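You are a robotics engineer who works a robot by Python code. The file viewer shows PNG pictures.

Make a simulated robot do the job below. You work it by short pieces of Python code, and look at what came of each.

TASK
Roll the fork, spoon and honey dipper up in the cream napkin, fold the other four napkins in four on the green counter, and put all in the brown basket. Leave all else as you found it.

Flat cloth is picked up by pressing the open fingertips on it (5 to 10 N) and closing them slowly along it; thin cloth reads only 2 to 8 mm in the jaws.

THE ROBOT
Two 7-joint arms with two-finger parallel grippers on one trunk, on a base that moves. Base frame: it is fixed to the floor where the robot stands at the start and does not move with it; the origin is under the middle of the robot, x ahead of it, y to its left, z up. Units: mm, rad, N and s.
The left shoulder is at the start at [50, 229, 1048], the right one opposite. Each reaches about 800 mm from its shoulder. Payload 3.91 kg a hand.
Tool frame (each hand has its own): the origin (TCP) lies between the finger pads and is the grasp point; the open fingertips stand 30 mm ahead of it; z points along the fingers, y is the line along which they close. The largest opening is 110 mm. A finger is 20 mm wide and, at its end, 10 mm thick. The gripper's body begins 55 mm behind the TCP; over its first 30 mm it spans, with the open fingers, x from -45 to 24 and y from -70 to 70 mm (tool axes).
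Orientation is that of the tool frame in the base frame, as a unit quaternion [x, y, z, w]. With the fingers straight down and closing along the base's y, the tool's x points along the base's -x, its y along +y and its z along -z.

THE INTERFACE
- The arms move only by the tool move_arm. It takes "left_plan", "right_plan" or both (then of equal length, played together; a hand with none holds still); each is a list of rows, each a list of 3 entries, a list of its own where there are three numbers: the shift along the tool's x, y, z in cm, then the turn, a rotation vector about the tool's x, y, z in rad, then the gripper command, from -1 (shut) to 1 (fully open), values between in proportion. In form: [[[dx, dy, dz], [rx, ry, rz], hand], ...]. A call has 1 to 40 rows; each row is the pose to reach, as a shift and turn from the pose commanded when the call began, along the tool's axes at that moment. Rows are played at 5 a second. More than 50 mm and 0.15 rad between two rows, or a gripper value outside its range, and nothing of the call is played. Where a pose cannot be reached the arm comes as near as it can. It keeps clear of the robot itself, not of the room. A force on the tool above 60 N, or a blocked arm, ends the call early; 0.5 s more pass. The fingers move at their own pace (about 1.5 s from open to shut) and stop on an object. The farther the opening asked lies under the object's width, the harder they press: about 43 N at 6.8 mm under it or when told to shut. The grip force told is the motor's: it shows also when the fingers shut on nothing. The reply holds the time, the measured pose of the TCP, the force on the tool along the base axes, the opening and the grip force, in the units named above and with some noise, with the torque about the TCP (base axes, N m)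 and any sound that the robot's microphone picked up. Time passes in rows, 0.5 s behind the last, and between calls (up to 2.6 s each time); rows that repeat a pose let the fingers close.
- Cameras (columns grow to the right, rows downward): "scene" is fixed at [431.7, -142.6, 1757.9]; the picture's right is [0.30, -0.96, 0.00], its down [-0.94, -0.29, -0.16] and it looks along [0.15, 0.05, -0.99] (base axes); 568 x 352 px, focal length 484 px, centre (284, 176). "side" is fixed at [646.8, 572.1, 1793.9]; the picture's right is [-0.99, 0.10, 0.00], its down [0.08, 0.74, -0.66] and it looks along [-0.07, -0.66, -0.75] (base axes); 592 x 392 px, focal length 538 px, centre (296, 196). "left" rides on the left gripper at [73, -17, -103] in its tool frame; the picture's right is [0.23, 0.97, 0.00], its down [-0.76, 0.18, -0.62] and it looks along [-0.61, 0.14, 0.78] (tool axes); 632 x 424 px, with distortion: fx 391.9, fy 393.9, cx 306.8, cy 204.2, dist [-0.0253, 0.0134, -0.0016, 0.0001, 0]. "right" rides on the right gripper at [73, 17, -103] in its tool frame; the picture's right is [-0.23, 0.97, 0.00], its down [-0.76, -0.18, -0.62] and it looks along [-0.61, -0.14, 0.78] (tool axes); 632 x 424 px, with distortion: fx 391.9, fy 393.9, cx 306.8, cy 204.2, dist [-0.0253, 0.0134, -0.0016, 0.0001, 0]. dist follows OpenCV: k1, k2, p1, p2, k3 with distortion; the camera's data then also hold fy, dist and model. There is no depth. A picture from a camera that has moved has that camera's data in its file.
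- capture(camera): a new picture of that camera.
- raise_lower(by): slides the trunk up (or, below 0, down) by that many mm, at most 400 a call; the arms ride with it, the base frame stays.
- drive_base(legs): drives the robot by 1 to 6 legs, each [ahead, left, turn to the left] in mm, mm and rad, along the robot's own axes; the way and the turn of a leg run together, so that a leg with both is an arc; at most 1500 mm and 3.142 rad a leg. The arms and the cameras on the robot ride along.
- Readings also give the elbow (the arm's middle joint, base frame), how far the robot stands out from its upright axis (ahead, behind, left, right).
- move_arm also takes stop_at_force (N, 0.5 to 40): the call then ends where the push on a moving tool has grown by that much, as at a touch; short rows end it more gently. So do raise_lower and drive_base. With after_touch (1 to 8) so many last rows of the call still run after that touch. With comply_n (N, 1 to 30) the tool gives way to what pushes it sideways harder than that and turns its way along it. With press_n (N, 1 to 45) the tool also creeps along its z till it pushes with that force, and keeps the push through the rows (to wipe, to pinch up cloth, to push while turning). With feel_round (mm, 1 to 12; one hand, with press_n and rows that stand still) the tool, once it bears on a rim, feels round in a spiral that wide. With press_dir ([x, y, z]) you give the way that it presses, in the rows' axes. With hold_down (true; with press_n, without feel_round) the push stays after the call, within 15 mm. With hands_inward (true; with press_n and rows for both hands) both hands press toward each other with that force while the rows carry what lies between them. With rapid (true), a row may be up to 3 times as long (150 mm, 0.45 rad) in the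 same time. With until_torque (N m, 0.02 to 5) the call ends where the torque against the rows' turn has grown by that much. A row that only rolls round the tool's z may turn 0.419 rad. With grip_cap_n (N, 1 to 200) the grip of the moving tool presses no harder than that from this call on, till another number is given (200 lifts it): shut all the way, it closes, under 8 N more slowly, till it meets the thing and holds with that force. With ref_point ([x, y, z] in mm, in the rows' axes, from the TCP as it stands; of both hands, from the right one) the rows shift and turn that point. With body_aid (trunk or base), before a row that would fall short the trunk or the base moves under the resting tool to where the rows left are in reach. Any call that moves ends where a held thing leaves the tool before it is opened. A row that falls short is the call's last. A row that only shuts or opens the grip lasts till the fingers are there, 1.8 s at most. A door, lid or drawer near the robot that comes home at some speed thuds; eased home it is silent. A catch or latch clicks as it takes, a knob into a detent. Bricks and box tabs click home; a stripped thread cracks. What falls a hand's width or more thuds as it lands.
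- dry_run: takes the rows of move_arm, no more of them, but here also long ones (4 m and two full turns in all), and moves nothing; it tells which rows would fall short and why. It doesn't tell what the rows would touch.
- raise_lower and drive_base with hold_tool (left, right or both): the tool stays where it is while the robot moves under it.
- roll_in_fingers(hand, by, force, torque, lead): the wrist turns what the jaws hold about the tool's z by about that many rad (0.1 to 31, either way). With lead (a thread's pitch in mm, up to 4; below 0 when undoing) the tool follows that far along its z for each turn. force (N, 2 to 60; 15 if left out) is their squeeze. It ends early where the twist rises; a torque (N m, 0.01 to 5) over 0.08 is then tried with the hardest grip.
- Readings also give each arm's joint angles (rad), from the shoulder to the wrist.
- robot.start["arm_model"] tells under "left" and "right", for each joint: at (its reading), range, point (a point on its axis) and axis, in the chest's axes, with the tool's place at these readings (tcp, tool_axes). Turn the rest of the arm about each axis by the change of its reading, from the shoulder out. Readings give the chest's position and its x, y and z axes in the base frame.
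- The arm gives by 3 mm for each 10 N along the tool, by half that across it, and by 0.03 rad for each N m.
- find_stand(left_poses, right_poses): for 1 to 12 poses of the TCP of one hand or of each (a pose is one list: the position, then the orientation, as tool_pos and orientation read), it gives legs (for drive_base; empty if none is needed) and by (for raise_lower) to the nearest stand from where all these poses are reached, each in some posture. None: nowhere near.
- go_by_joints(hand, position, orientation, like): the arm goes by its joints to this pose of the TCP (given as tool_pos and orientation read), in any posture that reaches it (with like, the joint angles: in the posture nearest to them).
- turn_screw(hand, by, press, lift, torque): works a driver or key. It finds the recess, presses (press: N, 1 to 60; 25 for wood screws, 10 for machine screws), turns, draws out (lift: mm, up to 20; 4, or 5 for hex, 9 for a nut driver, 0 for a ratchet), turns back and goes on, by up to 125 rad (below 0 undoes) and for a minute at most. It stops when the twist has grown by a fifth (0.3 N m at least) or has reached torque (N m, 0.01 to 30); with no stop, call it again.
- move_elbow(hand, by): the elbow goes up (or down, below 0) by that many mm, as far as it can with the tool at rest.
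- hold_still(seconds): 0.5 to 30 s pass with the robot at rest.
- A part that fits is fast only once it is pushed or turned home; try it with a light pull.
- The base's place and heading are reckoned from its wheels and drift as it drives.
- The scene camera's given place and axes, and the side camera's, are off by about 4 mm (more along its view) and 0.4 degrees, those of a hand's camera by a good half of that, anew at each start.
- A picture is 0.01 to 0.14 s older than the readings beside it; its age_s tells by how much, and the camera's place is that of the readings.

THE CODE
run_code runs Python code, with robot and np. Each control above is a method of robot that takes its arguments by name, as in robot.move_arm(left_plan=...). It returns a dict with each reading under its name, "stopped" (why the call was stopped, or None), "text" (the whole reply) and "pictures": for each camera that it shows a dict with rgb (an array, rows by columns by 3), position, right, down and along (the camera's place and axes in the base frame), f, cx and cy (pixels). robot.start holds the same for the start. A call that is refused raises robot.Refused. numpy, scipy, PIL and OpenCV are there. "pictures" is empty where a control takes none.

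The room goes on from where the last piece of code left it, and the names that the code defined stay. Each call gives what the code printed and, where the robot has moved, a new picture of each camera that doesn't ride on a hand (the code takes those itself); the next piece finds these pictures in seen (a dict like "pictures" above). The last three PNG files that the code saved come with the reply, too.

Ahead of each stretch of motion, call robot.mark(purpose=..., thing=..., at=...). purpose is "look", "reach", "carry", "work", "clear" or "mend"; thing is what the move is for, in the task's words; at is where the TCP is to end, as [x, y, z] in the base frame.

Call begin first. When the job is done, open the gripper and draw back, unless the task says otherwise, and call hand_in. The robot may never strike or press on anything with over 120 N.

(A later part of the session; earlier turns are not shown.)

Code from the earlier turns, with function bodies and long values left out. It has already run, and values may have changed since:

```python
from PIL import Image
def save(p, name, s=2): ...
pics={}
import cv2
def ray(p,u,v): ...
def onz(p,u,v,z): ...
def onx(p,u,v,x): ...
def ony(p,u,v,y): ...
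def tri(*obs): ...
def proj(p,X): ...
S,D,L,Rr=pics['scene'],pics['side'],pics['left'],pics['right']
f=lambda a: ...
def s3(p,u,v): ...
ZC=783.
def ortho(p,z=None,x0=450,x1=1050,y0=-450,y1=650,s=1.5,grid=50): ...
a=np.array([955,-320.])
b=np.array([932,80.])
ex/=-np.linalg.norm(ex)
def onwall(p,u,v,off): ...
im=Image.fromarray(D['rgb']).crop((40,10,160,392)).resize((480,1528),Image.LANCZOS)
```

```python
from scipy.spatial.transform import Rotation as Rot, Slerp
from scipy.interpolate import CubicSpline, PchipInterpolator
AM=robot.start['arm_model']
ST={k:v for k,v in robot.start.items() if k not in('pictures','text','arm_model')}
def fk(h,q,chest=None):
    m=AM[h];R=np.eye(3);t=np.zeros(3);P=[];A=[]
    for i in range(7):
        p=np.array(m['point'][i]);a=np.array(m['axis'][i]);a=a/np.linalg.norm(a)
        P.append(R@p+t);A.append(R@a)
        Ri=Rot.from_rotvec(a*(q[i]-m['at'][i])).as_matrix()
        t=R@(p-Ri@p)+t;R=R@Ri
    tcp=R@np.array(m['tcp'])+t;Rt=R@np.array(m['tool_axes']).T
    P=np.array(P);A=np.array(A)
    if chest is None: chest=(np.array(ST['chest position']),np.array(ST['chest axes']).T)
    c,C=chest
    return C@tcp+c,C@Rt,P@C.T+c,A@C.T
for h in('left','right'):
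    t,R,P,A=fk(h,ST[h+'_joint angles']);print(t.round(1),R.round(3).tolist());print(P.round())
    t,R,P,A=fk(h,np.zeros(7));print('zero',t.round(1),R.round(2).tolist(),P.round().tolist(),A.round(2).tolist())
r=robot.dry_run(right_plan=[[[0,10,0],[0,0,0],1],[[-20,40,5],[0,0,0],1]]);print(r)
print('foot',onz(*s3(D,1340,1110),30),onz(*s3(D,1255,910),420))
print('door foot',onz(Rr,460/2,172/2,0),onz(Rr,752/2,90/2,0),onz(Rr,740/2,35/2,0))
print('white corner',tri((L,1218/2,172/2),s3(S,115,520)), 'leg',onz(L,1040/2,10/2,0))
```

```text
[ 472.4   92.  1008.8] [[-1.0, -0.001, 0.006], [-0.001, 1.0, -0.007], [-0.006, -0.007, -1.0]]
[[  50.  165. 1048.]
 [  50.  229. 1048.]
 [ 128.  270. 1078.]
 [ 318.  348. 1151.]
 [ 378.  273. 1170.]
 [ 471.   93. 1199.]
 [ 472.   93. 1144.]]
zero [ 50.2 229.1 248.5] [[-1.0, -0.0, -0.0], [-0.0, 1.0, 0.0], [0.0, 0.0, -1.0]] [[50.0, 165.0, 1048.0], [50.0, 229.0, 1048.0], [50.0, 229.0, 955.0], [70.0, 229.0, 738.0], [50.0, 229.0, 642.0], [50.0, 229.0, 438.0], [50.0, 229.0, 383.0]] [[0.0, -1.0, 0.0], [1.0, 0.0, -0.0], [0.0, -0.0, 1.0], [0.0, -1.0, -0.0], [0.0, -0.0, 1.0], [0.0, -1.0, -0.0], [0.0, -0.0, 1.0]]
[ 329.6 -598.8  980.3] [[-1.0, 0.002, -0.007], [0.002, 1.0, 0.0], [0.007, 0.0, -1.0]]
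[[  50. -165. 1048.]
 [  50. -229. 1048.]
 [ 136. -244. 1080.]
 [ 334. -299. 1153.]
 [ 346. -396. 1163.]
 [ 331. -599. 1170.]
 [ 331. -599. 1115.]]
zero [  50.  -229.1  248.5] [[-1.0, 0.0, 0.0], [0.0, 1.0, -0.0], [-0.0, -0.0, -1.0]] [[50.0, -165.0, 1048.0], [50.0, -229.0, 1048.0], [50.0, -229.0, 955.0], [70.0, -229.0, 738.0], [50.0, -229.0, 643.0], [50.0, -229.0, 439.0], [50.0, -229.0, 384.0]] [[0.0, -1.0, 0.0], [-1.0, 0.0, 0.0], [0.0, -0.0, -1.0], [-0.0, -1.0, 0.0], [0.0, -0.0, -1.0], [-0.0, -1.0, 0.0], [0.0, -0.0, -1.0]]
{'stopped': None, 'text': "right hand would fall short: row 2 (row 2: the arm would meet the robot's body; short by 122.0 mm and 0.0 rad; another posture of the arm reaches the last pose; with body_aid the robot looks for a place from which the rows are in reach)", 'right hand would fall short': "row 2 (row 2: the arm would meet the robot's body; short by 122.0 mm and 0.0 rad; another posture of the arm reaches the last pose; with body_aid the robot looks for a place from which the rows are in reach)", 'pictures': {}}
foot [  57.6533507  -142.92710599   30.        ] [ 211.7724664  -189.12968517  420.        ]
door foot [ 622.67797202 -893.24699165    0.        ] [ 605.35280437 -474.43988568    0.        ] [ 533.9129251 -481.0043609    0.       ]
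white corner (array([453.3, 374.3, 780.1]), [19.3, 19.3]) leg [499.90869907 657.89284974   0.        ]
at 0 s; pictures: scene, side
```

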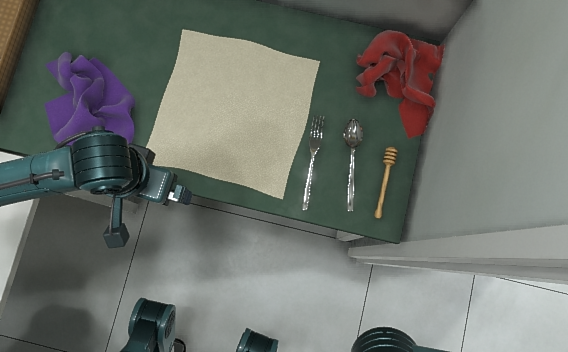

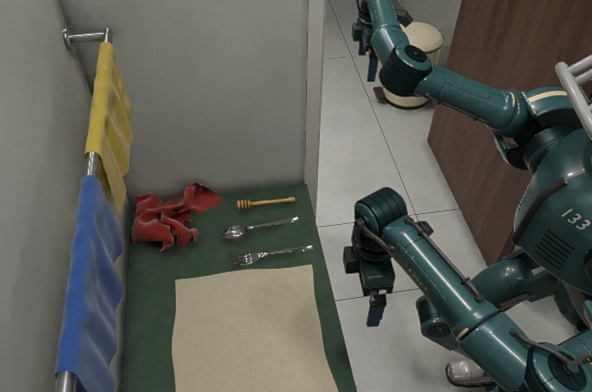

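```python
from scipy.optimize import least_squares
R0=np.diag([-1.,1,-1])
def ori(yaw=0,lean=0,toward=180):
    # yaw (deg) about vertical; wrist leans by `lean` deg toward the base direction `toward` (deg; 180 = to the robot)
    a=np.radians(toward);ax=np.array([-np.sin(a),np.cos(a),0])
    return Rot.from_rotvec(ax*np.radians(lean)).as_matrix()@Rot.from_euler('z',yaw,degrees=True).as_matrix()@R0
LIM={h:np.array(AM[h]['range']) for h in AM}
def jac(h,q,chest):
    t,R,P,A=fk(h,q,chest);J=np.zeros((6,7));J[:3]=np.cross(A,t-P).T/300;J[3:]=A.T;return t,R,P,J
def ik(h,p,R,q0,chest=None,it=60,qref=None):
    q=np.array(q0,float)
    for i in range(it):
        t,Rt,P,J=jac(h,q,chest)
        e=np.r_[(np.array(p)-t)/300,Rot.from_matrix(R@Rt.T).as_rotvec()]
        if np.linalg.norm(e)<2e-4 and qref is None:break
        n=np.linalg.norm(e);e=e*min(1,0.4/max(n,1e-9))
        Jp=J.T@np.linalg.inv(J@J.T+1e-4*np.eye(6));dq=Jp@e
        if qref is not None and i<it-10: dq+=0.3*(np.eye(7)-Jp@J)@(qref-q)
        q=np.clip(q+dq,LIM[h][:,0]+.02,LIM[h][:,1]-.02)
    t,Rt,P,J=jac(h,q,chest)
    return q,np.linalg.norm(np.array(p)-t)+200*np.linalg.norm(Rot.from_matrix(R@Rt.T).as_rotvec())
EX=np.array([0.99835,0.0574,0]);EY=np.array([-0.0574,0.99835,0])
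def cf(P): P=np.atleast_2d(P);return np.stack([P@EX,P@EY,P[:,2]],1)
def boxd(C,lo,hi):
    d=np.maximum(np.array(lo)-C,C-np.array(hi));return np.linalg.norm(np.maximum(d,0),axis=1)+np.minimum(d.max(1),0)
print(cf(np.array([[520,-355,0],[955,-320,0],[490,-365,0],[880,-246,1287],[515,515,0],[453,374,0.]])).round())
BOX={'part':([490,-520,0],[1200,-384,2500]),'frame':([462,-530,0],[520,-384,2500]),'back':([935,-600,0],[1200,1500,2500]),
     'counter':([498,-384,750],[935,1200,783]),'white':([-400,345,0],[490,1200,790]),'rail':([852,-340,1275],[935,420,1300]),'basket':([540,480,780],[930,800,880])}
def armpts(h,q,chest=None):
    t,R,P,A=fk(h,q,chest);pts=[];rad=[];nm=[]
    el=P[3]
    for s in np.linspace(.3,1,5):pts.append(P[1]+(el-P[1])*s);rad.append(58);nm.append('upper')
    for s in np.linspace(.15,1,7):pts.append(el+(P[5]-el)*s);rad.append(48);nm.append('fore')
    a,b=handpts(t,R);return np.r_[pts,a],np.r_[rad,b],nm+['hand']*len(b)
def handpts(t,R):
    loc=[[x,y,z,0] for x in(-45,24) for y in(-70,0,70) for z in(-55,-95)]+[[0,0,-130,48],[0,0,-165,48],[73,17,-108,24],[73,-17,-108,24],[-45,0,-130,25]]
    loc=np.array(loc,float);return loc[:,:3]@R.T+t,loc[:,3]
def clear(h,q,chest=None,skip=()):
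    pts,rad,nm=armpts(h,q,chest);C=cf(pts);best=(1e9,)
    for k,(lo,hi) in BOX.items():
        if k in skip: continue
        d=boxd(C,lo,hi)-rad;i=d.argmin()
        if d[i]<best[0]:best=(round(float(d[i])),k,nm[i])
    return best
def family(h,p,R,chest,n=14,seed=0):
    rs=np.random.RandomState(seed);out=[]
    for j3 in np.linspace(-2.0,0.6,n):
        q0=np.array([0.8+0.4*max(0,-j3-1),0.5,j3,1.5,1.2+0.3*rs.randn(),-1.2,0])
        for v in (0,1):
            if v: q0[4]=-q0[4]*0.5;q0[5]=-q0[5]
            q,e=ik(h,p,R,q0,chest)
            if e<2: out.append(q)
    return out
def chest_at(x,y,dz): return (np.array([x,y,1048.5+dz]),np.eye(3))
Z=ZC+30
KP={'right':[((610,-290,Z),ori(0,22,90)),((620,-228,Z),ori()),((630,45,Z),ori(90)),((545,-40,Z),ori(90)),((825,-40,Z),ori(90)),((760,-270,Z),ori(0,20,90)),((560,-80,Z),ori(90,40))],
    'left':[((545,130,Z),ori(-90)),((825,130,Z),ori(-90)),((580,420,Z),ori()),((670,660,Z+20),ori()),((560,190,Z),ori(-90,40))]}
for st in [(200,80,100),(200,80,200),(250,90,120),(250,90,220)]:
    ch=chest_at(*st);print(st)
    for h in KP:
        for p,R in KP[h]:
            F=family(h,p,R,ch,8)
            print('  ',h,p,[(int(fk(h,q,ch)[2][3][1]),int(fk(h,q,ch)[2][3][2]),clear(h,q,ch,('counter','basket'))[0]) for q in F][::2])
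```

```text
[[ 499. -384.    0.]
 [ 935. -374.    0.]
 [ 468. -393.    0.]
 [ 864. -296. 1287.]
 [ 544.  485.    0.]
 [ 474.  347.    0.]]
(200, 80, 100)
   right (610, -290, 813.0) [(-401, 1147, -39), (-412, 1089, -28), (-412, 1065, -21), (-410, 1053, -19), (-403, 1022, -14), (-360, 943, 13), (-373, 960, 6), (-344, 926, 13)]
   right (620, -228, 813.0) [(-408, 1136, -43), (-414, 1083, -27), (-412, 1059, -24), (-409, 1046, -22), (-400, 1013, -17), (-341, 927, 18), (-393, 999, -13), (-374, 965, -1)]
   right (630, 45, 813.0) [(-222, 1115, 73), (-234, 1059, 61), (-235, 1032, 61), (-233, 1018, 63), (-227, 988, 70), (-205, 942, 93), (-191, 924, 109), (-185, 919, 115)]
   right (545, -40, 813.0) [(-310, 1129, -14), (-330, 1029, -29), (-327, 998, -18), (-319, 971, -1), (-287, 913, 51), (-270, 895, 74)]
   right (825, -40, 813.0) [(-141, 1083, 41), (-142, 1072, 41), (-142, 1065, 41), (-141, 1062, 41), (-139, 1055, 41), (-132, 1043, 41), (-132, 1043, 41), (-127, 1038, 41)]
   right (760, -270, 813.0) [(-311, 1127, -15), (-323, 1076, -25), (-322, 1056, -24), (-323, 1077, -25), (-280, 972, 20), (-267, 960, 21)]
   right (560, -80, 813.0) [(-324, 1120, -27), (-364, 1055, -28), (-373, 1022, 2), (-375, 996, 28), (-342, 910, 121), (-310, 883, 157)]
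   left (545, 130, 813.0) [(406, 1121, 198), (427, 1020, 176), (417, 958, 110), (404, 927, 80), (287, 1259, 198), (351, 1205, 198), (379, 895, 47)]
   left (825, 130, 813.0) []
   left (580, 420, 813.0) [(593, 1137, 113), (596, 1098, 113), (595, 1077, 113), (593, 1065, 113), (586, 1035, 113), (529, 937, 89), (542, 952, 105), (494, 905, 58)]
   left (670, 660, 833.0) [(580, 1128, 158), (579, 1078, 158), (570, 1046, 158), (553, 1016, 158)]
   left (560, 190, 813.0) [(423, 1119, 121), (472, 1045, 121), (485, 1009, 121), (489, 983, 121), (487, 942, 94), (464, 893, 45), (442, 872, 24)]
(200, 80, 200)
   right (610, -290, 813.0) [(-372, 1198, -41), (-389, 1146, -28), (-389, 1123, -21), (-387, 1110, -15), (-379, 1080, 0), (-333, 1013, 13), (-339, 1018, 13), (-295, 983, 13)]
   right (620, -228, 813.0) [(-383, 1191, -36), (-392, 1142, -31), (-390, 1118, -22), (-388, 1105, -16), (-376, 1074, -3), (-320, 1003, 32), (-369, 1059, 2), (-345, 1026, 17)]
   right (630, 45, 813.0) [(-197, 1157, 98), (-213, 1112, 83), (-215, 1089, 81), (-215, 1076, 82), (-211, 1049, 87), (-193, 1012, 110), (-187, 1005, 117), (-166, 986, 144)]
   right (545, -40, 813.0) [(-286, 1173, 11), (-314, 1089, -9), (-314, 1067, 2), (-307, 1036, 29), (-284, 996, 76), (-271, 982, 97), (-239, 960, 140)]
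   right (825, -40, 813.0) []
   right (760, -270, 813.0) [(-272, 1162, 21), (-282, 1127, 15), (-281, 1112, 16), (-280, 1106, 17), (-247, 1050, 21), (-252, 1055, 21)]
   right (560, -80, 813.0) [(-301, 1150, -4), (-343, 1103, -17), (-354, 1076, 18), (-357, 1053, 53), (-315, 986, 160), (-254, 961, 178)]
   left (545, 130, 813.0) [(384, 1162, 198), (415, 1078, 198), (416, 1060, 198), (412, 1028, 181), (391, 988, 140), (383, 978, 131), (354, 958, 110)]
   left (825, 130, 813.0) []
   left (580, 420, 813.0) [(571, 1199, 113), (577, 1157, 113), (576, 1136, 113), (574, 1122, 113), (564, 1090, 113), (506, 1012, 113), (510, 1015, 113), (455, 976, 113)]
   left (670, 660, 833.0) [(547, 1170, 158), (546, 1135, 158), (537, 1111, 158), (521, 1089, 158), (526, 1094, 158)]
   left (560, 190, 813.0) [(408, 1145, 121), (457, 1091, 121), (472, 1062, 121), (477, 1038, 121), (473, 1005, 121), (448, 973, 121), (291, 953, 117)]
(250, 90, 120)
   right (610, -290, 813.0) [(-409, 1159, -46), (-419, 1110, -41), (-418, 1089, -32), (-417, 1076, -27), (-411, 1048, -19), (-368, 965, 9), (-334, 930, 13)]
   right (620, -228, 813.0) [(-416, 1151, -53), (-421, 1107, -39), (-419, 1086, -31), (-418, 1073, -27), (-409, 1041, -22), (-349, 945, 14), (-310, 913, 36)]
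   right (630, 45, 813.0) [(-225, 1128, 66), (-245, 1037, 49), (-239, 988, 57), (-226, 955, 71), (-148, 1231, 143), (-178, 902, 123)]
   right (545, -40, 813.0) [(-308, 1137, -14), (-335, 1037, -38), (-334, 1012, -36), (-326, 977, -18), (-301, 930, 29), (-267, 897, 79)]
   right (825, -40, 813.0) [(-205, 1109, 41), (-209, 1081, 41), (-208, 1063, 41), (-207, 1054, 41), (-202, 1037, 41), (-187, 1010, 41), (-184, 1007, 41), (-172, 994, 41)]
   right (760, -270, 813.0) [(-335, 1148, -40), (-348, 1092, -52), (-347, 1068, -50), (-346, 1058, -49), (-339, 1030, -41), (-299, 968, 0), (-281, 952, 18)]
   right (560, -80, 813.0) [(-313, 1110, -19), (-360, 1055, -61), (-372, 1027, -22), (-376, 1004, 12), (-371, 972, 61), (-196, 892, 178), (-180, 893, 178)]
   left (545, 130, 813.0) [(399, 1126, 198), (430, 1020, 187), (430, 1002, 166), (426, 965, 123), (405, 916, 69), (401, 911, 63), (388, 896, 49)]
   left (825, 130, 813.0) [(307, 1100, 33), (311, 1078, 33), (310, 1066, 33), (310, 1060, 33), (306, 1047, 33), (295, 1026, 33), (295, 1025, 33), (286, 1015, 33)]
   left (580, 420, 813.0) [(611, 1152, 113), (614, 1120, 113), (613, 1104, 113), (612, 1092, 113), (607, 1065, 113), (545, 955, 108), (554, 966, 113), (573, 991, 113)]
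   left (670, 660, 833.0) [(611, 1152, 158), (611, 1109, 158), (603, 1070, 158), (579, 1019, 158)]
   left (560, 190, 813.0) [(401, 1105, 121), (461, 1035, 121), (478, 1002, 121), (487, 977, 121), (489, 940, 93), (469, 900, 52), (441, 883, 35)]
(250, 90, 220)
   right (610, -290, 813.0) [(-379, 1211, -61), (-395, 1165, -35), (-395, 1144, -34), (-394, 1130, -28), (-385, 1100, -11), (-337, 1032, 13), (-284, 994, 13)]
   right (620, -228, 813.0) [(-390, 1207, -58), (-399, 1163, -41), (-398, 1142, -36), (-395, 1128, -29), (-384, 1097, -11), (-324, 1022, 30), (-326, 1023, 29), (-372, 1074, -1)]
   right (630, 45, 813.0) [(-201, 1170, 91), (-227, 1094, 68), (-227, 1078, 68), (-223, 1050, 74), (-204, 1012, 96), (-196, 1002, 106), (-169, 983, 139)]
   right (545, -40, 813.0) [(-282, 1179, 11), (-221, 1237, 71), (-319, 1096, -21), (-315, 1052, 5), (-304, 1027, 36), (-248, 979, 129), (-250, 980, 127), (-238, 974, 143)]
   right (825, -40, 813.0) [(-151, 1145, 41), (-154, 1131, 41), (-153, 1122, 41), (-153, 1117, 41), (-150, 1108, 41), (-141, 1094, 41), (-139, 1091, 41), (-131, 1084, 41)]
   right (760, -270, 813.0) [(-299, 1188, -5), (-313, 1143, -17), (-313, 1124, -16), (-312, 1116, -15), (-304, 1091, -6), (-273, 1048, 21), (-188, 1006, 21)]
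   right (560, -80, 813.0) [(-295, 1143, 0), (-339, 1106, -38), (-352, 1084, -5), (-356, 1065, 37), (-347, 1095, -25), (-330, 1024, 135), (-90, 1005, 178)]
   left (545, 130, 813.0) [(379, 1165, 198), (420, 1079, 198), (422, 1061, 198), (420, 1030, 182), (401, 992, 145), (390, 982, 134), (356, 964, 117)]
   left (825, 130, 813.0) []
   left (580, 420, 813.0) [(588, 1212, 113), (595, 1175, 113), (594, 1156, 113), (592, 1143, 113), (582, 1112, 113), (519, 1031, 113), (515, 1028, 113), (451, 987, 113)]
   left (670, 660, 833.0) [(587, 1205, 158), (588, 1163, 158), (575, 1125, 158), (549, 1083, 158)]
   left (560, 190, 813.0) [(396, 1133, 121), (452, 1085, 121), (471, 1059, 121), (479, 1038, 121), (478, 1011, 121), (448, 986, 121), (384, 978, 121)]
at 0 s; pictures: none, as the robot has not moved
```

```python
im=Image.fromarray(D['rgb']).crop((380,100,592,392)).resize((848,1168),Image.LANCZOS)
a=np.array(im)
for z in (100,420,600,780,900,1048):
    pts=[[x,y,z] for x,y in[(0,-200),(0,0),(0,200)]]+[[150,0,z]]
    uv=proj(D,pts)
    for (u,v),t in zip(uv,['R','c','L','F']):
        c=(int((u-380+.5)*4),int((v-100+.5)*4));cv2.circle(a,c,3,(255,0,0),-1);cv2.putText(a,f'{t}{z}',c,0,.5,(255,255,0),1)
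Image.fromarray(a).save('a.png')
def chest_at(x,y,dz,hd=0): return (np.array([x,y,1048.5+dz]),Rot.from_euler('z',hd,degrees=True).as_matrix())
for st in [(220,120,120,-12),(220,120,180,-12)]:
    ch=chest_at(*st);print(st)
    for h in KP:
        for p,R in KP[h]:
            F=family(h,p,R,ch,8)
            print('  ',h,p,[(int(fk(h,q,ch)[2][3][1]),int(fk(h,q,ch)[2][3][2]),clear(h,q,ch,('counter','basket'))[0]) for q in F][::2])
print(robot.find_stand(right_poses=[[610,-280,813]+list(Rot.from_matrix(ori(0,22,90)).as_quat()),[825,-40,813]+list(Rot.from_matrix(ori(90)).as_quat())],left_poses=[[825,130,813]+list(Rot.from_matrix(ori(-90)).as_quat()),[670,660,833]+list(Rot.from_matrix(ori()).as_quat())])['text'])
```

```text
(220, 120, 120, -12)
   right (610, -290, 813.0) [(-363, 1155, -8), (-373, 1092, 1), (-371, 1066, 5), (-369, 1055, 7), (-359, 1023, 13), (-313, 954, 13), (-323, 965, 13), (-289, 933, 13)]
   right (620, -228, 813.0) [(-370, 1142, -12), (-373, 1084, -1), (-369, 1058, 2), (-366, 1046, 4), (-353, 1014, 13), (-298, 944, 45), (-311, 956, 37), (-274, 926, 48)]
   right (630, 45, 813.0) [(-206, 1118, 90), (-216, 1068, 81), (-216, 1043, 82), (-214, 1029, 84), (-207, 1001, 93), (-184, 960, 119), (-180, 955, 124), (-160, 935, 148)]
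   right (545, -40, 813.0) [(-299, 1134, 1), (-312, 1039, 17), (-308, 1015, 30), (-296, 981, 53), (-269, 938, 92), (-258, 926, 106), (-231, 904, 136)]
   right (825, -40, 813.0) []
   right (760, -270, 813.0) [(-256, 1119, 21), (-264, 1082, 21), (-262, 1068, 21), (-262, 1066, 21), (-262, 1066, 21), (-242, 1022, 21), (-203, 990, 21), (-254, 1040, 21)]
   right (560, -80, 813.0) [(-330, 1125, -8), (-356, 1065, 39), (-359, 1030, 72), (-354, 1000, 101), (-300, 919, 172), (-249, 889, 178)]
   left (545, 130, 813.0) [(390, 1133, 196), (428, 1027, 198), (430, 1008, 182), (429, 972, 138), (412, 920, 73), (410, 916, 69)]
   left (825, 130, 813.0) [(324, 1106, 33), (330, 1080, 33), (330, 1065, 33), (329, 1058, 33), (326, 1042, 33), (313, 1017, 33), (313, 1016, 33), (302, 1005, 33)]
   left (580, 420, 813.0) [(625, 1154, 113), (627, 1144, 113), (628, 1139, 113), (628, 1135, 113), (629, 1123, 113), (568, 965, 113), (574, 972, 113), (509, 912, 64)]
   left (670, 660, 833.0) [(631, 1158, 158), (632, 1155, 158), (632, 1144, 158), (600, 1019, 158)]
   left (560, 190, 813.0) [(374, 1111, 121), (442, 1041, 121), (464, 1010, 121), (476, 988, 121), (488, 951, 105), (483, 908, 60), (470, 891, 44)]
(220, 120, 180, -12)
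   right (610, -290, 813.0) [(-348, 1183, -4), (-359, 1125, 4), (-357, 1101, 12), (-354, 1089, 13), (-343, 1058, 13), (-296, 996, 13), (-302, 1002, 13), (-264, 972, 13)]
   right (620, -228, 813.0) [(-356, 1172, -8), (-360, 1118, 3), (-355, 1093, 9), (-352, 1082, 12), (-338, 1051, 21), (-284, 990, 48), (-292, 996, 48), (-252, 969, 48)]
   right (630, 45, 813.0) [(-191, 1144, 105), (-202, 1099, 95), (-203, 1076, 96), (-201, 1063, 98), (-195, 1037, 107), (-174, 1001, 134), (-167, 993, 142), (-144, 975, 170)]
   right (545, -40, 813.0) [(-285, 1160, 15), (-301, 1074, 29), (-298, 1052, 45), (-286, 1020, 72), (-259, 981, 114), (-244, 967, 134), (-211, 945, 172)]
   right (825, -40, 813.0) []
   right (760, -270, 813.0) [(-224, 1134, 21), (-228, 1110, 21), (-227, 1098, 21), (-222, 1086, 21), (-203, 1061, 21), (-207, 1065, 21), (-193, 1054, 21)]
   right (560, -80, 813.0) [(-316, 1143, 0), (-342, 1093, 43), (-346, 1062, 81), (-340, 1035, 116), (-279, 965, 178), (-210, 938, 178)]
   left (545, 130, 813.0) [(378, 1157, 187), (424, 1062, 198), (427, 1044, 198), (429, 1010, 168), (415, 965, 117), (410, 957, 109), (386, 935, 87)]
   left (825, 130, 813.0) [(296, 1128, 33), (300, 1111, 33), (301, 1100, 33), (300, 1095, 33), (298, 1084, 33), (289, 1067, 33), (288, 1065, 33), (280, 1057, 33)]
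   left (580, 420, 813.0) [(610, 1199, 113), (616, 1178, 113), (618, 1167, 113), (619, 1159, 113), (618, 1136, 113), (557, 1012, 113), (555, 1010, 113), (485, 958, 111)]
   left (670, 660, 833.0) [(619, 1206, 158), (623, 1185, 158), (621, 1143, 158), (585, 1058, 158)]
   left (560, 190, 813.0) [(371, 1127, 121), (439, 1070, 121), (463, 1043, 121), (476, 1023, 121), (488, 992, 121), (454, 943, 95), (354, 947, 99)]
legs: [[300.0, 75.0, 0.0]]
by: 0.0
at 0 s; pictures: scene, side, a.png
```

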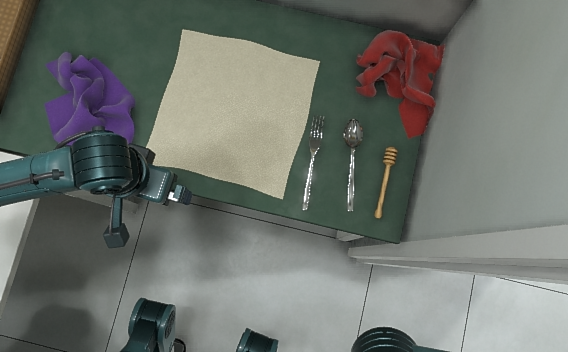

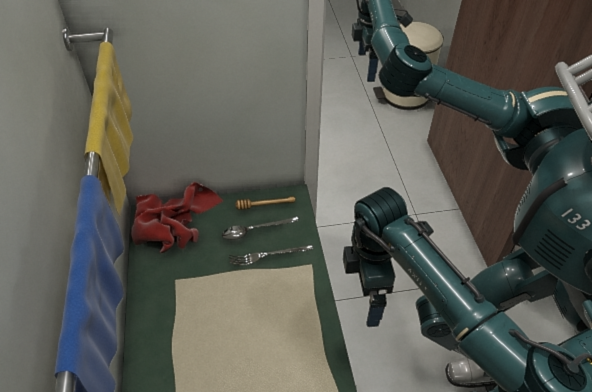

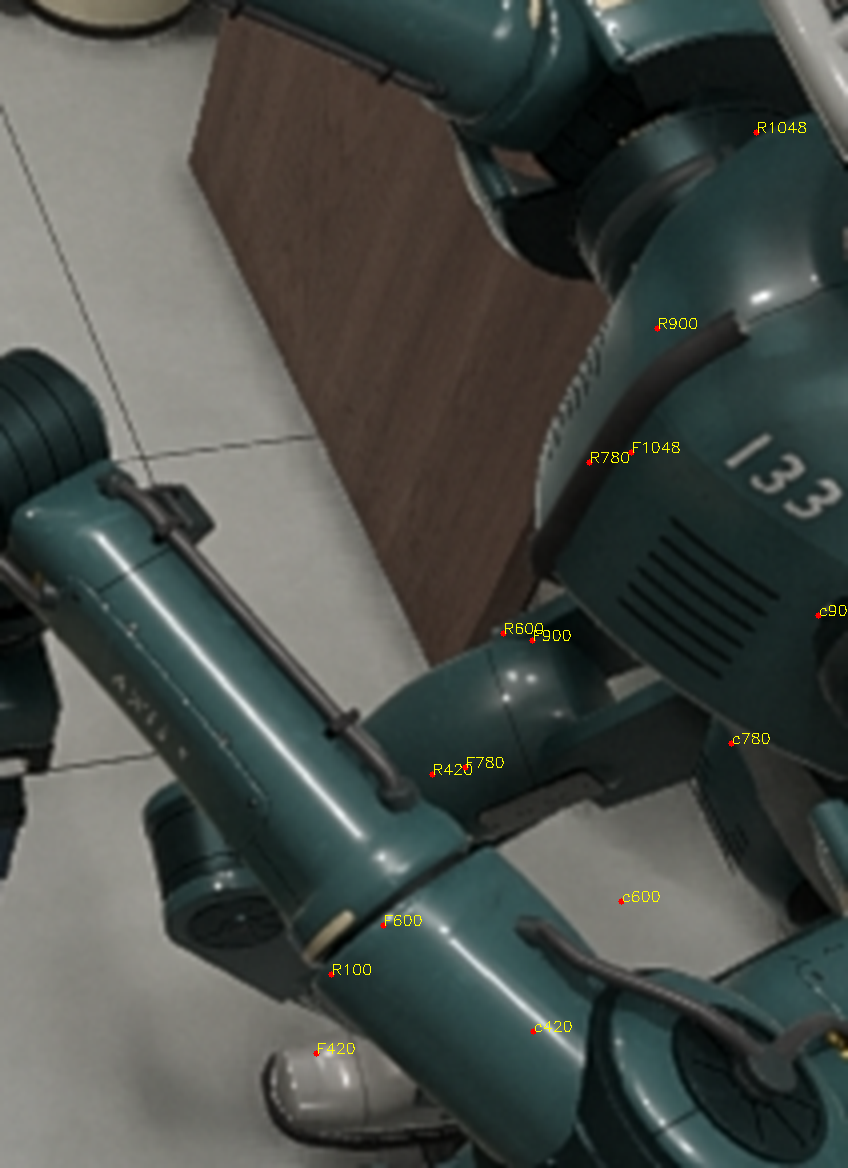

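```python
GRIP={'left':1.,'right':1.}
def upd(r):
    for k,v in r.items():
        if k not in('pictures','text'): ST[k]=v
    return r
def pose(h): return np.array(ST[h+'_tool_pos'],float),Rot.from_quat(ST[h+'_orientation']).as_matrix()
def gw(w): return float(np.clip(w/55.-1,-1,1))
def brief(r,hs=('left','right')):
    print('t',r.get('clock'),'stopped',r.get('stopped'))
    for h in hs:
        p,R=pose(h);print(' ',h,p.round(1),'z',R[:,2].round(2),'F',r.get(h+'_force'),'open',r.get(h+'_opening'),'gf',r.get(h+'_grip_force'),'el',np.round(ST[h+'_elbow']),'q',np.round(ST[h+'_joint angles'],2),clear(h,ST[h+'_joint angles'],skip=('counter',)))
    for k,v in r.items():
        if k not in robot.start and k not in('pictures',): print('  *',k,v)
def sample(W,v=38,w=0.12,ease=True,start=None):
    hs=list(W);n=len(W[hs[0]]);K={}
    for h in hs:
        p,R=pose(h) if not(start and h in start) else start[h];g=GRIP[h];L=[(p,R,g)]
        for x in W[h]:
            x=list(x)+[None]*(3-len(x))
            p=p if x[0] is None else np.array(x[0],float);R=R if x[1] is None else x[1];g=g if x[2] is None else x[2];L.append((p,R,g))
        K[h]=L
    vs=np.broadcast_to(v,n);dur=[]
    for i in range(n):
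        dur.append(max(max(np.linalg.norm(K[h][i+1][0]-K[h][i][0])/vs[i],np.linalg.norm(Rot.from_matrix(K[h][i][1].T@K[h][i+1][1]).as_rotvec())/w,abs(K[h][i+1][2]-K[h][i][2])*2.5,0.3) for h in hs))
    T=np.r_[0,np.cumsum(dur)];N=max(1,int(np.ceil(T[-1]+(1.5 if ease and T[-1]>1.5 else 0))))
    while True:
        wt=np.ones(N)
        if ease and N>=4: wt[0]=.5;wt[-1]=.35;wt[-2]=.75
        ts=np.minimum(np.cumsum(wt)/wt.sum()*T[-1],T[-1]);out={};ok=True
        for h in hs:
            PP=np.array([k[0] for k in K[h]])
            P=PchipInterpolator(T,PP)(ts);RR=Slerp(T,Rot.from_matrix([k[1] for k in K[h]]))(ts).as_matrix();G=np.interp(ts,T,[k[2] for k in K[h]])
            out[h]=list(zip(P,RR,G));A=np.r_[[PP[0]],P];B=Rot.from_matrix(np.r_[[K[h][0][1]],RR])
            if np.linalg.norm(np.diff(A,axis=0),axis=1).max()>48.5 or (B[:-1].inv()*B[1:]).magnitude().max()>0.14: ok=False
        if ok: return out
        N+=1
def torows(h,seq,base=None):
    p0,R0_=base or pose(h)
    return [[(R0_.T@(p-p0)/10).tolist(),Rot.from_matrix(R0_.T@R).as_rotvec().tolist(),float(np.clip(g,-1,1))] for p,R,g in seq]
def predict(h,seq,skip=('counter',)):
    q=np.array(ST[h+'_joint angles']);worst=(1e9,);emax=0;ml=9
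    for i,(p,R,g) in enumerate(seq):
        q,e=ik(h,p,R,q);emax=max(emax,e);c=clear(h,q,skip=skip)+(i,);ml=min(ml,np.minimum(q-LIM[h][:,0],LIM[h][:,1]-q).min())
        if c[0]<worst[0]:worst=c
    return dict(clear=worst,ikerr=round(emax,1),lim=round(ml,2),q=q.round(2).tolist(),el=fk(h,q)[2][3].round().tolist())
def check(W,**k):
    S_=sample(W,**k)
    for h in S_: print(h,len(S_[h]),'rows',predict(h,S_[h]))
    n=len(next(iter(S_.values())));idx=np.unique(np.linspace(0,n-1,min(n,40)).round().astype(int))
    r=robot.dry_run(**{h+'_plan':torows(h,[S_[h][i] for i in idx]) for h in S_});print('dry:',r['text']);return S_
def go(W,v=38,w=0.12,ease=True,hold=0,quiet=False,force=False,**kw):
    S_=sample(W,v,w,ease)
    for h in S_: S_[h]+= [S_[h][-1]]*hold
    n=len(next(iter(S_.values())))
    if not force:
        idx=np.unique(np.linspace(0,n-1,min(n,40)).round().astype(int))
        d=robot.dry_run(**{h+'_plan':torows(h,[S_[h][i] for i in idx]) for h in S_})
        if 'fall short' in d['text']: raise RuntimeError(d['text'])
    m=int(np.ceil(n/40));step=int(np.ceil(n/m))
    for a in range(0,n,step):
        r=upd(robot.move_arm(**{h+'_plan':torows(h,S_[h][a:a+step]) for h in S_},**kw))
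        for h in S_: GRIP[h]=S_[h][min(a+step,n)-1][2]
        if r['stopped']: break
    if not quiet: brief(r,list(S_))
    return r
def cap(c): return robot.capture(camera=c)['pictures'][c]
STAND=(235,110,130,-6)
ch=chest_at(*STAND);ch0=(np.array([0,0,1048.5]),np.eye(3))
pt=np.array([585,-160,960.]);Rt=ori(5)
q,e=ik('right',pt,Rt,[0.5,0.6,-0.3,1.9,0.9,-1.6,0.5],ch,qref=np.array([0.3,0.55,-0.3,1.9,0.6,-1.7,0.5]),it=100)
print(q.round(2),e,fk('right',q,ch)[2][3].round(),clear('right',q,ch))
for F in family('right',pt,Rt,ch,8): print(F.round(2),fk('right',F,ch)[2][3].round(),clear('right',F,ch))
```

```text
[ 0.75  0.84 -0.68  2.14  1.22 -1.99  0.79] 6.993207998483156 [ 396. -360. 1030.] (16, 'frame', 'fore')
[ 1.79  1.02 -1.93  2.14  1.58 -1.37  0.9 ] [ 408. -395. 1211.] (-9, 'frame', 'fore')
[ 1.71  1.04 -1.83  2.14 -1.59  1.41 -2.24] [ 406. -397. 1197.] (-10, 'frame', 'fore')
[ 1.36  1.05 -1.43  2.14  1.46 -1.59  0.89] [ 401. -398. 1146.] (-8, 'frame', 'fore')
[ 1.38  1.05 -1.45  2.14 -1.68  1.58 -2.25] [ 402. -398. 1148.] (-8, 'frame', 'fore')
[ 1.18  1.03 -1.22  2.14  1.41 -1.69  0.88] [ 399. -394. 1118.] (-5, 'frame', 'fore')
[ 1.17  1.02 -1.2   2.14 -1.74  1.7  -2.26] [ 399. -394. 1115.] (-5, 'frame', 'fore')
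[ 1.11  1.01 -1.14  2.14  1.39 -1.73  0.87] [ 399. -392. 1107.] (-4, 'frame', 'fore')
[ 1.01  0.98 -1.01  2.14 -1.79  1.79 -2.28] [ 398. -387. 1088.] (0, 'frame', 'fore')
[ 0.93  0.95 -0.91  2.14  1.32 -1.85  0.85] [ 397. -381. 1072.] (3, 'frame', 'fore')
[ 0.91  0.94 -0.89  2.14 -1.83  1.86 -2.3 ] [ 397. -380. 1069.] (4, 'frame', 'fore')
[ 0.77  0.85 -0.71  2.14  1.23 -1.99  0.8 ] [ 396. -363. 1035.] (14, 'frame', 'fore')
[ 0.77  0.85 -0.71  2.14  1.23 -1.99  0.8 ] [ 396. -363. 1035.] (14, 'frame', 'fore')
[ 0.77  0.85 -0.71  2.14  1.23 -1.99  0.8 ] [ 396. -363. 1035.] (14, 'frame', 'fore')
[ 0.84  0.91 -0.81  2.14 -1.86  1.91 -2.32] [ 396. -373. 1054.] (8, 'frame', 'fore')
at 0 s; pictures: none, as the robot has not moved
```

```python
def armpts(h,q,chest=None):
    t,R,P,A=fk(h,q,chest);pts=[];rad=[];nm=[]
    el=P[3]
    for s in np.linspace(.3,1,5):pts.append(P[1]+(el-P[1])*s);rad.append(55);nm.append('upper')
    for s in np.linspace(.15,1,9):pts.append(el+(P[5]-el)*s);rad.append(42);nm.append('fore')
    a,b=handpts(t,R);return np.r_[pts,a],np.r_[rad,b],nm+['hand']*len(b)
KP={'right':[((590,-160,930),ori(5,25)),((600,-148,Z),ori(8,22)),((610,-280,Z),ori(0,30,130)),((630,-228,Z),ori(15,22)),((630,20,Z),ori(90,22,-90)),((545,-40,Z),ori(90)),((545,-40,Z),ori(90,20,-90)),((825,-40,Z),ori(90)),((750,-280,Z),ori(0,35,140)),((640,-80,Z),ori(90,40)),((680,-60,1120),ori(90,30)),((830,-225,1110),ori(90,110,170))],
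    'left':[((545,130,Z),ori(-90)),((825,130,Z),ori(-90)),((580,420,Z),ori()),((670,660,Z+20),ori()),((640,190,Z),ori(-90,40)),((820,310,1110),ori(-90,110,180))]}
for st in [(230,125,140,-7)]:
    ch=chest_at(*st);print(st)
    for h in KP:
        for p,R in KP[h]:
            F=family(h,p,R,ch,8);F.sort(key=lambda q:-fk(h,q,ch)[2][3][2])
            print('  ',h,p,[(int(fk(h,q,ch)[2][3][1]),int(fk(h,q,ch)[2][3][2]),clear(h,q,ch,('counter','basket'))[0]) for q in F][::2])
```

```text
(230, 125, 140, -7)
   right (590, -160, 930) [(-393, 1229, 38), (-403, 1173, 45), (-403, 1144, 51), (-400, 1115, 56), (-391, 1079, 63), (-343, 990, 89), (-328, 974, 96), (-315, 960, 102)]
   right (600, -148, 813.0) [(-352, 1191, -15), (-376, 1136, 22), (-379, 1088, 42), (-375, 1062, 53), (-365, 1029, 68), (-302, 946, 114), (-284, 932, 123), (-263, 919, 131)]
   right (610, -280, 813.0) [(-366, 1199, -1), (-386, 1156, 10), (-391, 1108, 23), (-389, 1085, 27), (-374, 1037, 27), (-316, 958, 27), (-274, 926, 27), (-247, 910, 27)]
   right (630, -228, 813.0) [(-372, 1208, -3), (-388, 1174, 2), (-396, 1132, 9), (-392, 1089, 21), (-388, 1070, 25), (-364, 1017, 38), (-350, 996, 45), (-304, 948, 48)]
   right (630, 20, 813.0) [(-209, 1229, 88), (-234, 1207, 64), (-289, 1110, 12), (-292, 1053, 13), (-283, 1016, 29), (-265, 979, 56), (-244, 953, 84), (-217, 930, 115)]
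   right (545, -40, 813.0) [(-222, 1241, 76), (-305, 1129, -4), (-315, 1088, -8), (-313, 1029, 20), (-302, 995, 46), (-294, 980, 59), (-262, 938, 106), (-232, 915, 141)]
   right (545, -40, 813.0) [(-326, 1181, -23), (-355, 1083, 21), (-353, 1053, 41), (-344, 1020, 61), (-335, 1001, 73), (-292, 946, 115), (-217, 899, 165)]
   right (825, -40, 813.0) [(-98, 1120, 41), (-108, 1108, 41), (-111, 1092, 41), (-111, 1089, 41), (-110, 1084, 41), (-109, 1079, 41), (-103, 1070, 41), (-99, 1065, 41)]
   right (750, -280, 813.0) [(-314, 1183, -13), (-337, 1141, -22), (-344, 1085, -3), (-337, 1046, 11), (-323, 1013, 18), (-271, 953, 18), (-250, 938, 18), (-219, 923, 18)]
   right (640, -80, 813.0) [(-273, 1188, 26), (-289, 1173, 11), (-338, 1086, -2), (-338, 1024, 49), (-324, 986, 86), (-248, 912, 166)]
   right (680, -60, 1120) [(-234, 1435, 98), (-290, 1378, 39), (-327, 1290, -8), (-330, 1230, -23), (-323, 1190, -21), (-311, 1153, -9), (-283, 1105, 17), (-282, 1103, 18)]
   right (830, -225, 1110) [(-326, 1239, -21), (-362, 1126, -7), (-335, 1026, 22), (-299, 979, 38), (-285, 966, 38), (-250, 942, 38), (-198, 920, 38), (-100, 915, 38)]
   left (545, 130, 813.0) [(352, 1192, 175), (421, 1065, 198), (430, 1017, 188), (423, 956, 115), (416, 939, 95), (409, 927, 83), (388, 904, 60)]
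   left (825, 130, 813.0) [(271, 1154, 33), (271, 1154, 33), (305, 1108, 33), (309, 1083, 33), (308, 1074, 33), (306, 1063, 33), (296, 1044, 33), (289, 1035, 33)]
   left (580, 420, 813.0) [(625, 1175, 113), (631, 1148, 113), (633, 1129, 113), (633, 1114, 113), (630, 1088, 113), (629, 1083, 113), (575, 979, 113), (509, 924, 79)]
   left (670, 660, 833.0) [(564, 1262, 158), (640, 1157, 158), (640, 1134, 158), (605, 1031, 158), (578, 995, 151)]
   left (640, 190, 813.0) [(374, 1174, 146), (396, 1155, 146), (463, 1071, 146), (485, 1015, 146), (482, 947, 102), (235, 910, 116), (394, 881, 37)]
   left (820, 310, 1110) [(510, 1255, 125), (569, 1130, 125), (560, 1037, 125), (516, 964, 119), (510, 957, 112), (457, 917, 73), (411, 898, 54), (347, 888, 45)]
at 0 s; pictures: none, as the robot has not moved
```

```python
STAND=(230,120,140,-7);ch=chest_at(*STAND)
pt=np.array([585,-160,925.]);Rt=ori(6,22)
F=family('right',pt,Rt,ch,14)
F=[q for q in F if q[5]<0];F.sort(key=lambda q:abs(fk('right',q,ch)[2][3][2]-1010));qT=F[0];print(qT.round(2),fk('right',qT,ch)[2][3].round())
ch1=chest_at(0,0,140,0);q0=np.array(ST['right_joint angles'])
for alt in (qT,np.r_[qT[:4],qT[4]+np.pi*np.sign(-qT[4]),-qT[5],qT[6]+np.pi*np.sign(-qT[6])]):
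    print(alt.round(2))
    for s in np.linspace(0,1,9):
        q=q0+(alt-q0)*s;t,R,P,A=fk('right',q,ch1);print(round(s,2),t.round(),R[:,2].round(2),P[3].round(),clear('right',q,ch1))
```

```text
[ 0.37  0.91 -0.55  2.32  0.77 -1.65  0.67] [ 310. -361. 1010.]
[ 0.37  0.91 -0.55  2.32  0.77 -1.65  0.67]
0.0 [ 330. -599. 1120.] [-0.01  0.   -1.  ] [ 334. -299. 1293.] (105, 'frame', 'upper')
0.12 [ 198. -701. 1177.] [-0.4  -0.5  -0.77] [ 341. -326. 1240.] (91, 'frame', 'upper')
0.25 [ 114. -719. 1327.] [-0.68 -0.71 -0.15] [ 336. -351. 1188.] (93, 'frame', 'upper')
0.38 [ 138. -647. 1490.] [-0.58 -0.58  0.57] [ 320. -374. 1139.] (109, 'frame', 'upper')
0.5 [ 264. -513. 1571.] [-0.09 -0.21  0.97] [ 296. -395. 1096.] (135, 'frame', 'upper')
0.62 [ 422. -368. 1513.] [0.52 0.19 0.83] [ 263. -415. 1060.] (29, 'frame', 'hand')
0.75 [ 521. -260. 1330.] [0.88 0.41 0.23] [ 224. -434. 1033.] (-2, 'frame', 'hand')
0.88 [ 507. -216. 1104.] [ 0.8   0.35 -0.48] [ 182. -451. 1016.] (37, 'frame', 'hand')
1.0 [ 386. -235.  925.] [ 0.37  0.05 -0.93] [ 138. -467. 1010.] (87, 'frame', 'hand')
[ 0.37  0.91 -0.55  2.32 -2.37  1.65 -2.47]
0.0 [ 330. -599. 1120.] [-0.01  0.   -1.  ] [ 334. -299. 1293.] (105, 'frame', 'upper')
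0.12 [ 155. -605. 1176.] [-0.62  0.01 -0.78] [ 341. -326. 1240.] (91, 'frame', 'upper')
0.25 [  71. -531. 1296.] [-0.91  0.28 -0.31] [ 336. -351. 1188.] (93, 'frame', 'upper')
0.38 [ 105. -412. 1395.] [-0.75  0.65  0.07] [ 320. -374. 1139.] (109, 'frame', 'upper')
0.5 [ 218. -294. 1408.] [-0.33  0.94  0.12] [ 296. -395. 1096.] (135, 'frame', 'upper')
0.62 [ 339. -216. 1325.] [ 0.09  0.98 -0.16] [ 263. -415. 1060.] (84, 'frame', 'hand')
0.75 [ 415. -190. 1184.] [ 0.33  0.77 -0.54] [ 224. -434. 1033.] (60, 'frame', 'hand')
0.88 [ 426. -204. 1038.] [ 0.38  0.41 -0.83] [ 182. -451. 1016.] (76, 'frame', 'hand')
1.0 [ 386. -235.  925.] [ 0.37  0.05 -0.93] [ 138. -467. 1010.] (87, 'frame', 'hand')
at 0 s; pictures: none, as the robot has not moved
```

```python
from scipy.optimize import minimize
def hop(qa,qb,ch,n=9):
    T=[];cl=1e9;body=1e9;RR=[]
    for s in np.linspace(0,1,n):
        q=qa+(qb-qa)*s;t,R,P,A=fk('right',q,ch);T.append(t);RR.append(R)
        pts,rad,nm=armpts('right',q,ch);C=cf(pts)
        for k in('part','frame','counter'):cl=min(cl,(boxd(C,*BOX[k])-rad).min())
        cl=min(cl,(pts[:,0]-rad).min()+200)
        body=min(body,(boxd(pts[4:]-ch[0],[-200,-200,-700],[170,200,350])-rad[4:]).min())
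    T=np.array(T);d=T[-1]-T[0];s=np.clip((T-T[0])@d/(d@d),0,1);dev=np.linalg.norm(T-T[0]-np.outer(s,d),axis=1).max()
    return np.linalg.norm(np.diff(T,axis=0),axis=1).sum(),dev,min(T[0,2],T[-1,2])-T[:,2].min(),cl,body,T
def cost(qv):
    c=0
    for a,b in((q0,qv),(qv,qT)):
        Lh,dev,sink,cl,body,T=hop(a,b,ch1,7);c+=Lh+60*np.abs(b-a).max()+8*max(0,dev-130)+8*max(0,sink-25)+10*max(0,70-cl)+10*max(0,30-body)
    return c
res=[]
for x0 in ([1.0,0.8,0.6,1.0,1.0,0,1.0],[0.6,0.5,0.5,1.5,1.0,0,1.0],[1.0,1.2,-0.8,1.4,0.5,0,0.7]):
    o=minimize(cost,np.array(x0,float),method='Powell',bounds=LIM['right']+[.15,-.15],options=dict(maxfev=1200));res.append(o);print(round(o.fun),o.x.round(2))
qv=min(res,key=lambda o:o.fun).x
for a,b in((q0,qv),(qv,qT)):
    print(np.round(hop(a,b,ch1)[:5]))
    for s in np.linspace(0,1,5):
        q=a+(b-a)*s;t,R,P,A=fk('right',q,ch1);print(round(s,2),t.round(),R[:,2].round(2),P[3].round(),clear('right',q,ch1))
```

```text
1729 [-0.73  0.82  0.87  1.01  2.71 -0.53 -0.65]
1557 [-0.55  0.56  1.09  1.37  2.71 -0.82 -0.07]
1676 [-0.53  0.74  1.16  1.05  2.71 -1.18 -0.73]
[434. 134.   0.  70. 114.]
0.0 [ 330. -599. 1120.] [-0.01  0.   -1.  ] [ 334. -299. 1293.] (105, 'frame', 'upper')
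0.25 [ 276. -751. 1033.] [-0.28 -0.66 -0.69] [ 334. -328. 1113.] (97, 'frame', 'upper')
0.5 [ 246. -833. 1050.] [-0.12 -0.99 -0.01] [ 233. -357.  972.] (196, 'frame', 'upper')
0.75 [ 269. -809. 1057.] [ 0.48 -0.79  0.39] [  75. -384.  920.] (269, 'frame', 'hand')
1.0 [ 254. -709. 1012.] [ 0.93 -0.21  0.29] [ -75. -410.  969.] (309, 'frame', 'hand')
[567.  93.   8.  38.  90.]
0.0 [ 254. -709. 1012.] [ 0.93 -0.21  0.29] [ -75. -410.  969.] (309, 'frame', 'hand')
0.25 [ 409. -488.  989.] [0.87 0.5  0.03] [ -11. -427.  957.] (118, 'frame', 'hand')
0.5 [ 431. -311.  954.] [ 0.48  0.77 -0.42] [  48. -441.  962.] (40, 'frame', 'hand')
0.75 [ 404. -238.  921.] [ 0.25  0.51 -0.82] [  99. -455.  981.] (51, 'frame', 'hand')
1.0 [ 386. -235.  925.] [ 0.37  0.05 -0.93] [ 138. -467. 1010.] (87, 'frame', 'hand')
at 0 s; pictures: none, as the robot has not moved
```

```python
def cost(qv):
    c=0
    for a,b in((q0,qv),(qv,qT)):
        Lh,dev,sink,cl,body,T=hop(a,b,ch1,7);c+=Lh+90*np.abs(b-a).sum()+8*max(0,dev-150)+8*max(0,sink-25)+10*max(0,75-cl)+10*max(0,30-body)
    return c
res=[]
for x0 in ([0.2,0.6,0.6,1.3,1.5,0,0.8],[0.3,0.3,0.3,1.0,1.0,0,1.0],[0.3,1.0,-0.5,1.0,1.0,0,0.7],[0.3,0.5,1.0,1.5,1.2,0.5,1.0]):
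    o=minimize(cost,np.array(x0,float),method='Nelder-Mead',bounds=LIM['right']+[.15,-.15],options=dict(maxfev=1200,adaptive=True));res.append(o);print(round(o.fun),o.x.round(2))
qv=min(res,key=lambda o:o.fun).x
for a,b in((q0,qv),(qv,qT)):
    print(np.round(hop(a,b,ch1)[:5]))
    for s in np.linspace(0,1,5):
        q=a+(b-a)*s;t,R,P,A=fk('right',q,ch1);print(round(s,2),t.round(),R[:,2].round(2),P[3].round(),clear('right',q,ch1))
```

```text
2338 [-0.46  0.15  0.49  2.2   2.05  0.02  1.5 ]
2369 [-0.45  0.16  0.34  2.36  1.34  0.01  1.33]
2617 [-0.45  0.14  0.72  1.7   1.22  0.    1.5 ]
3637 [-0.1   0.37  0.63  1.32  0.55  0.89  1.28]
[591. 154.   0.  75.  30.]
0.0 [ 330. -599. 1120.] [-0.01  0.   -1.  ] [ 334. -299. 1293.] (105, 'frame', 'upper')
0.25 [ 238. -689. 1092.] [-0.44 -0.58 -0.69] [ 345. -297. 1120.] (95, 'frame', 'upper')
0.5 [ 245. -706. 1156.] [-0.37 -0.93  0.05] [ 260. -294.  969.] (137, 'frame', 'fore')
0.75 [ 351. -616. 1144.] [ 0.32 -0.82  0.47] [ 105. -290.  889.] (90, 'frame', 'hand')
1.0 [ 384. -436. 1012.] [ 0.92 -0.3   0.25] [ -70. -285.  908.] (117, 'frame', 'hand')
[521. 154.   0.  59.  30.]
0.0 [ 384. -436. 1012.] [ 0.92 -0.3   0.25] [ -70. -285.  908.] (117, 'frame', 'hand')
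0.25 [ 439. -257. 1068.] [0.86 0.41 0.3 ] [  -4. -337.  902.] (59, 'frame', 'hand')
0.5 [ 418. -137. 1037.] [ 0.58  0.81 -0.1 ] [  57. -385.  920.] (112, 'frame', 'hand')
0.75 [ 393. -136.  961.] [ 0.39  0.64 -0.66] [ 107. -429.  958.] (129, 'frame', 'hand')
1.0 [ 386. -235.  925.] [ 0.37  0.05 -0.93] [ 138. -467. 1010.] (87, 'frame', 'hand')
at 0 s; pictures: none, as the robot has not moved
```

```python
def quat(R): return Rot.from_matrix(R).as_quat().tolist()
robot.mark(purpose='reach',thing='fork',at=[585,-160,925])
r=upd(robot.raise_lower(by=140));brief(r);print(ST['chest position'],ST['chest axes'],ST['robot x, y, heading'])
qv=np.array([-0.42,0.22,0.45,2.2,1.75,-0.05,1.4])
q0=np.array(ST['right_joint angles']);chn=(np.array(ST['chest position']),np.array(ST['chest axes']).T)
print(np.round(hop(q0,qv,chn)[:5]),np.round(hop(qv,qT,chn)[:5]))
t,R,_,_=fk('right',qv)
r=upd(robot.go_by_joints(hand='right',position=t.tolist(),orientation=quat(R),like=qv.tolist()));brief(r,['right']);print(r['text'])
```

```text
t 2.2 stopped None
  left [ 472.1   91.4 1147.1] z [ 0. -0. -1.] F [-0.2, -0.2, -0.1] open 110.0 gf 0.1 el [ 319.  347. 1290.] q [ 1.94  0.45 -1.61  1.53  1.89 -1.7   1.09] (306, 'rail', 'hand')
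  right [ 329.9 -598.7 1119.8] z [-0.01  0.   -1.  ] F [-0.1, 0.1, 0.0] open 110.0 gf 0.0 el [ 334. -299. 1293.] q [1.92 0.16 1.51 1.47 1.22 1.61 1.5 ] (105, 'frame', 'upper')
[0.1, -0.2, 1188.0] [[1.0, 0.0, -0.0001], [0.0, 1.0, 0.0], [0.0001, 0.0, 1.0]] [-3.5, 1.2, -0.003]
[678. 170.   0.  64.  50.] [454. 141.   0.  57.  50.]
Traceback (most recent call last):
  File "code13", line 9, in <module>
    r=upd(robot.go_by_joints(hand='right',position=t.tolist(),orientation=quat(R),like=qv.tolist()));brief(r,['right']);print(r['text'])
          ~~~~~~~~~~~~~~~~~~^^^^^^^^^^^^^^^^^^^^^^^^^^^^^^^^^^^^^^^^^^^^^^^^^^^^^^^^^^^^^^^^^^^^^^^
Refused: it found no way there; nothing moved
at 2 s; pictures: scene, side
```

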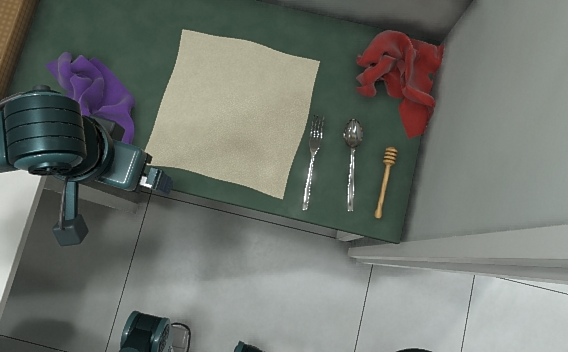

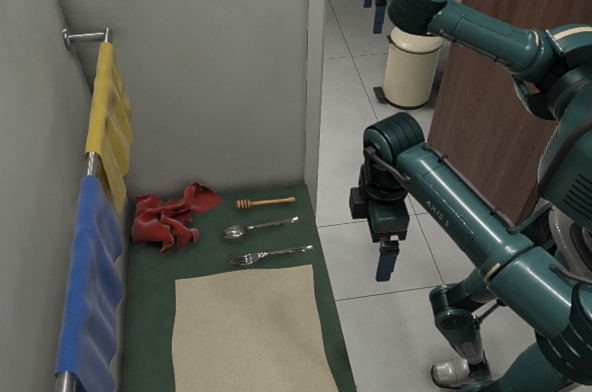

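```python
def cost(qv):
    c=0
    for a,b in((q0,qv),(qv,qT)):
        Lh,dev,sink,cl,body,T=hop(a,b,chn,7);c+=Lh+70*np.abs(b-a).sum()+8*max(0,dev-125)+8*max(0,sink-15)+10*max(0,70-cl)+10*max(0,85-body)
    return c+2000*max(0,0.3-abs(qv[5]))
res=[]
for x0 in ([-0.4,0.55,0.9,1.5,2.2,-0.6,0.3],[0.3,0.5,1.0,1.0,2.0,-0.6,0.5],[-0.3,0.5,0.5,1.9,1.7,-0.4,1.0],[0,0.5,0.8,1.4,1.5,0.4,1.2]):
    o=minimize(cost,np.array(x0,float),method='Nelder-Mead',bounds=LIM['right']+[.3,-.3],options=dict(maxfev=1200,adaptive=True));res.append(o);print(round(o.fun),o.x.round(2))
qv=min(res,key=lambda o:o.fun).x
for a,b in((q0,qv),(qv,qT)):
    print(np.round(hop(a,b,chn)[:5]))
    for s in np.linspace(0,1,5):
        q=a+(b-a)*s;t,R,P,A=fk('right',q,chn);print(round(s,2),t.round(),R[:,2].round(2),P[3].round(),clear('right',q,chn))
```

```text
2382 [-0.49  0.38  1.21  1.51  2.49 -0.82  0.13]
2746 [-0.16  0.73  1.37  1.04  2.02 -1.3   1.5 ]
2502 [-0.52  0.4   0.53  1.97  2.07 -0.31  0.67]
3699 [0.   0.34 0.87 1.47 1.19 0.38 1.26]
[407. 129.   0.  70.  83.]
0.0 [ 330. -599. 1120.] [-0.01  0.   -1.  ] [ 334. -299. 1293.] (105, 'frame', 'upper')
0.25 [ 276. -734. 1024.] [-0.3  -0.64 -0.71] [ 340. -315. 1116.] (94, 'frame', 'upper')
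0.5 [ 235. -809. 1027.] [-0.18 -0.98 -0.05] [ 246. -331.  969.] (184, 'frame', 'upper')
0.75 [ 243. -788. 1037.] [ 0.4  -0.83  0.38] [  89. -346.  903.] (274, 'frame', 'hand')
1.0 [ 224. -687. 1004.] [ 0.91 -0.28  0.3 ] [ -75. -361.  936.] (317, 'frame', 'hand')
[587. 109.   0.  32.  90.]
0.0 [ 224. -687. 1004.] [ 0.91 -0.28  0.3 ] [ -75. -361.  936.] (317, 'frame', 'hand')
0.25 [ 405. -483. 1002.] [0.9  0.43 0.06] [  -7. -393.  930.] (121, 'frame', 'hand')
0.5 [ 442. -306.  978.] [ 0.56  0.73 -0.38] [  55. -420.  943.] (36, 'frame', 'hand')
0.75 [ 416. -230.  939.] [ 0.33  0.51 -0.8 ] [ 104. -445.  971.] (50, 'frame', 'hand')
1.0 [ 387. -235.  924.] [ 0.37  0.05 -0.93] [ 138. -468. 1009.] (86, 'frame', 'hand')
at 2 s; pictures: none, as the robot has not moved
```

```python
qv=np.array([-0.47,0.45,1.15,1.5,2.45,-0.8,0.15]);print(np.round(hop(q0,qv,chn)[:5]))
t,R,_,_=fk('right',qv)
r=upd(robot.go_by_joints(hand='right',position=t.tolist(),orientation=quat(R),like=qv.tolist()));brief(r,['right']);print(r['text'])
```

```text
[438. 145.   0.  80.  96.]
Traceback (most recent call last):
  File "code15", line 4, in <module>
    r=upd(robot.go_by_joints(hand='right',position=t.tolist(),orientation=quat(R),like=qv.tolist()));brief(r,['right']);print(r['text'])
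          ~~~~~~~~~~~~~~~~~~^^^^^^^^^^^^^^^^^^^^^^^^^^^^^^^^^^^^^^^^^^^^^^^^^^^^^^^^^^^^^^^^^^^^^^^
Refused: it found no way there; nothing moved
at 2 s; pictures: scene, side
```

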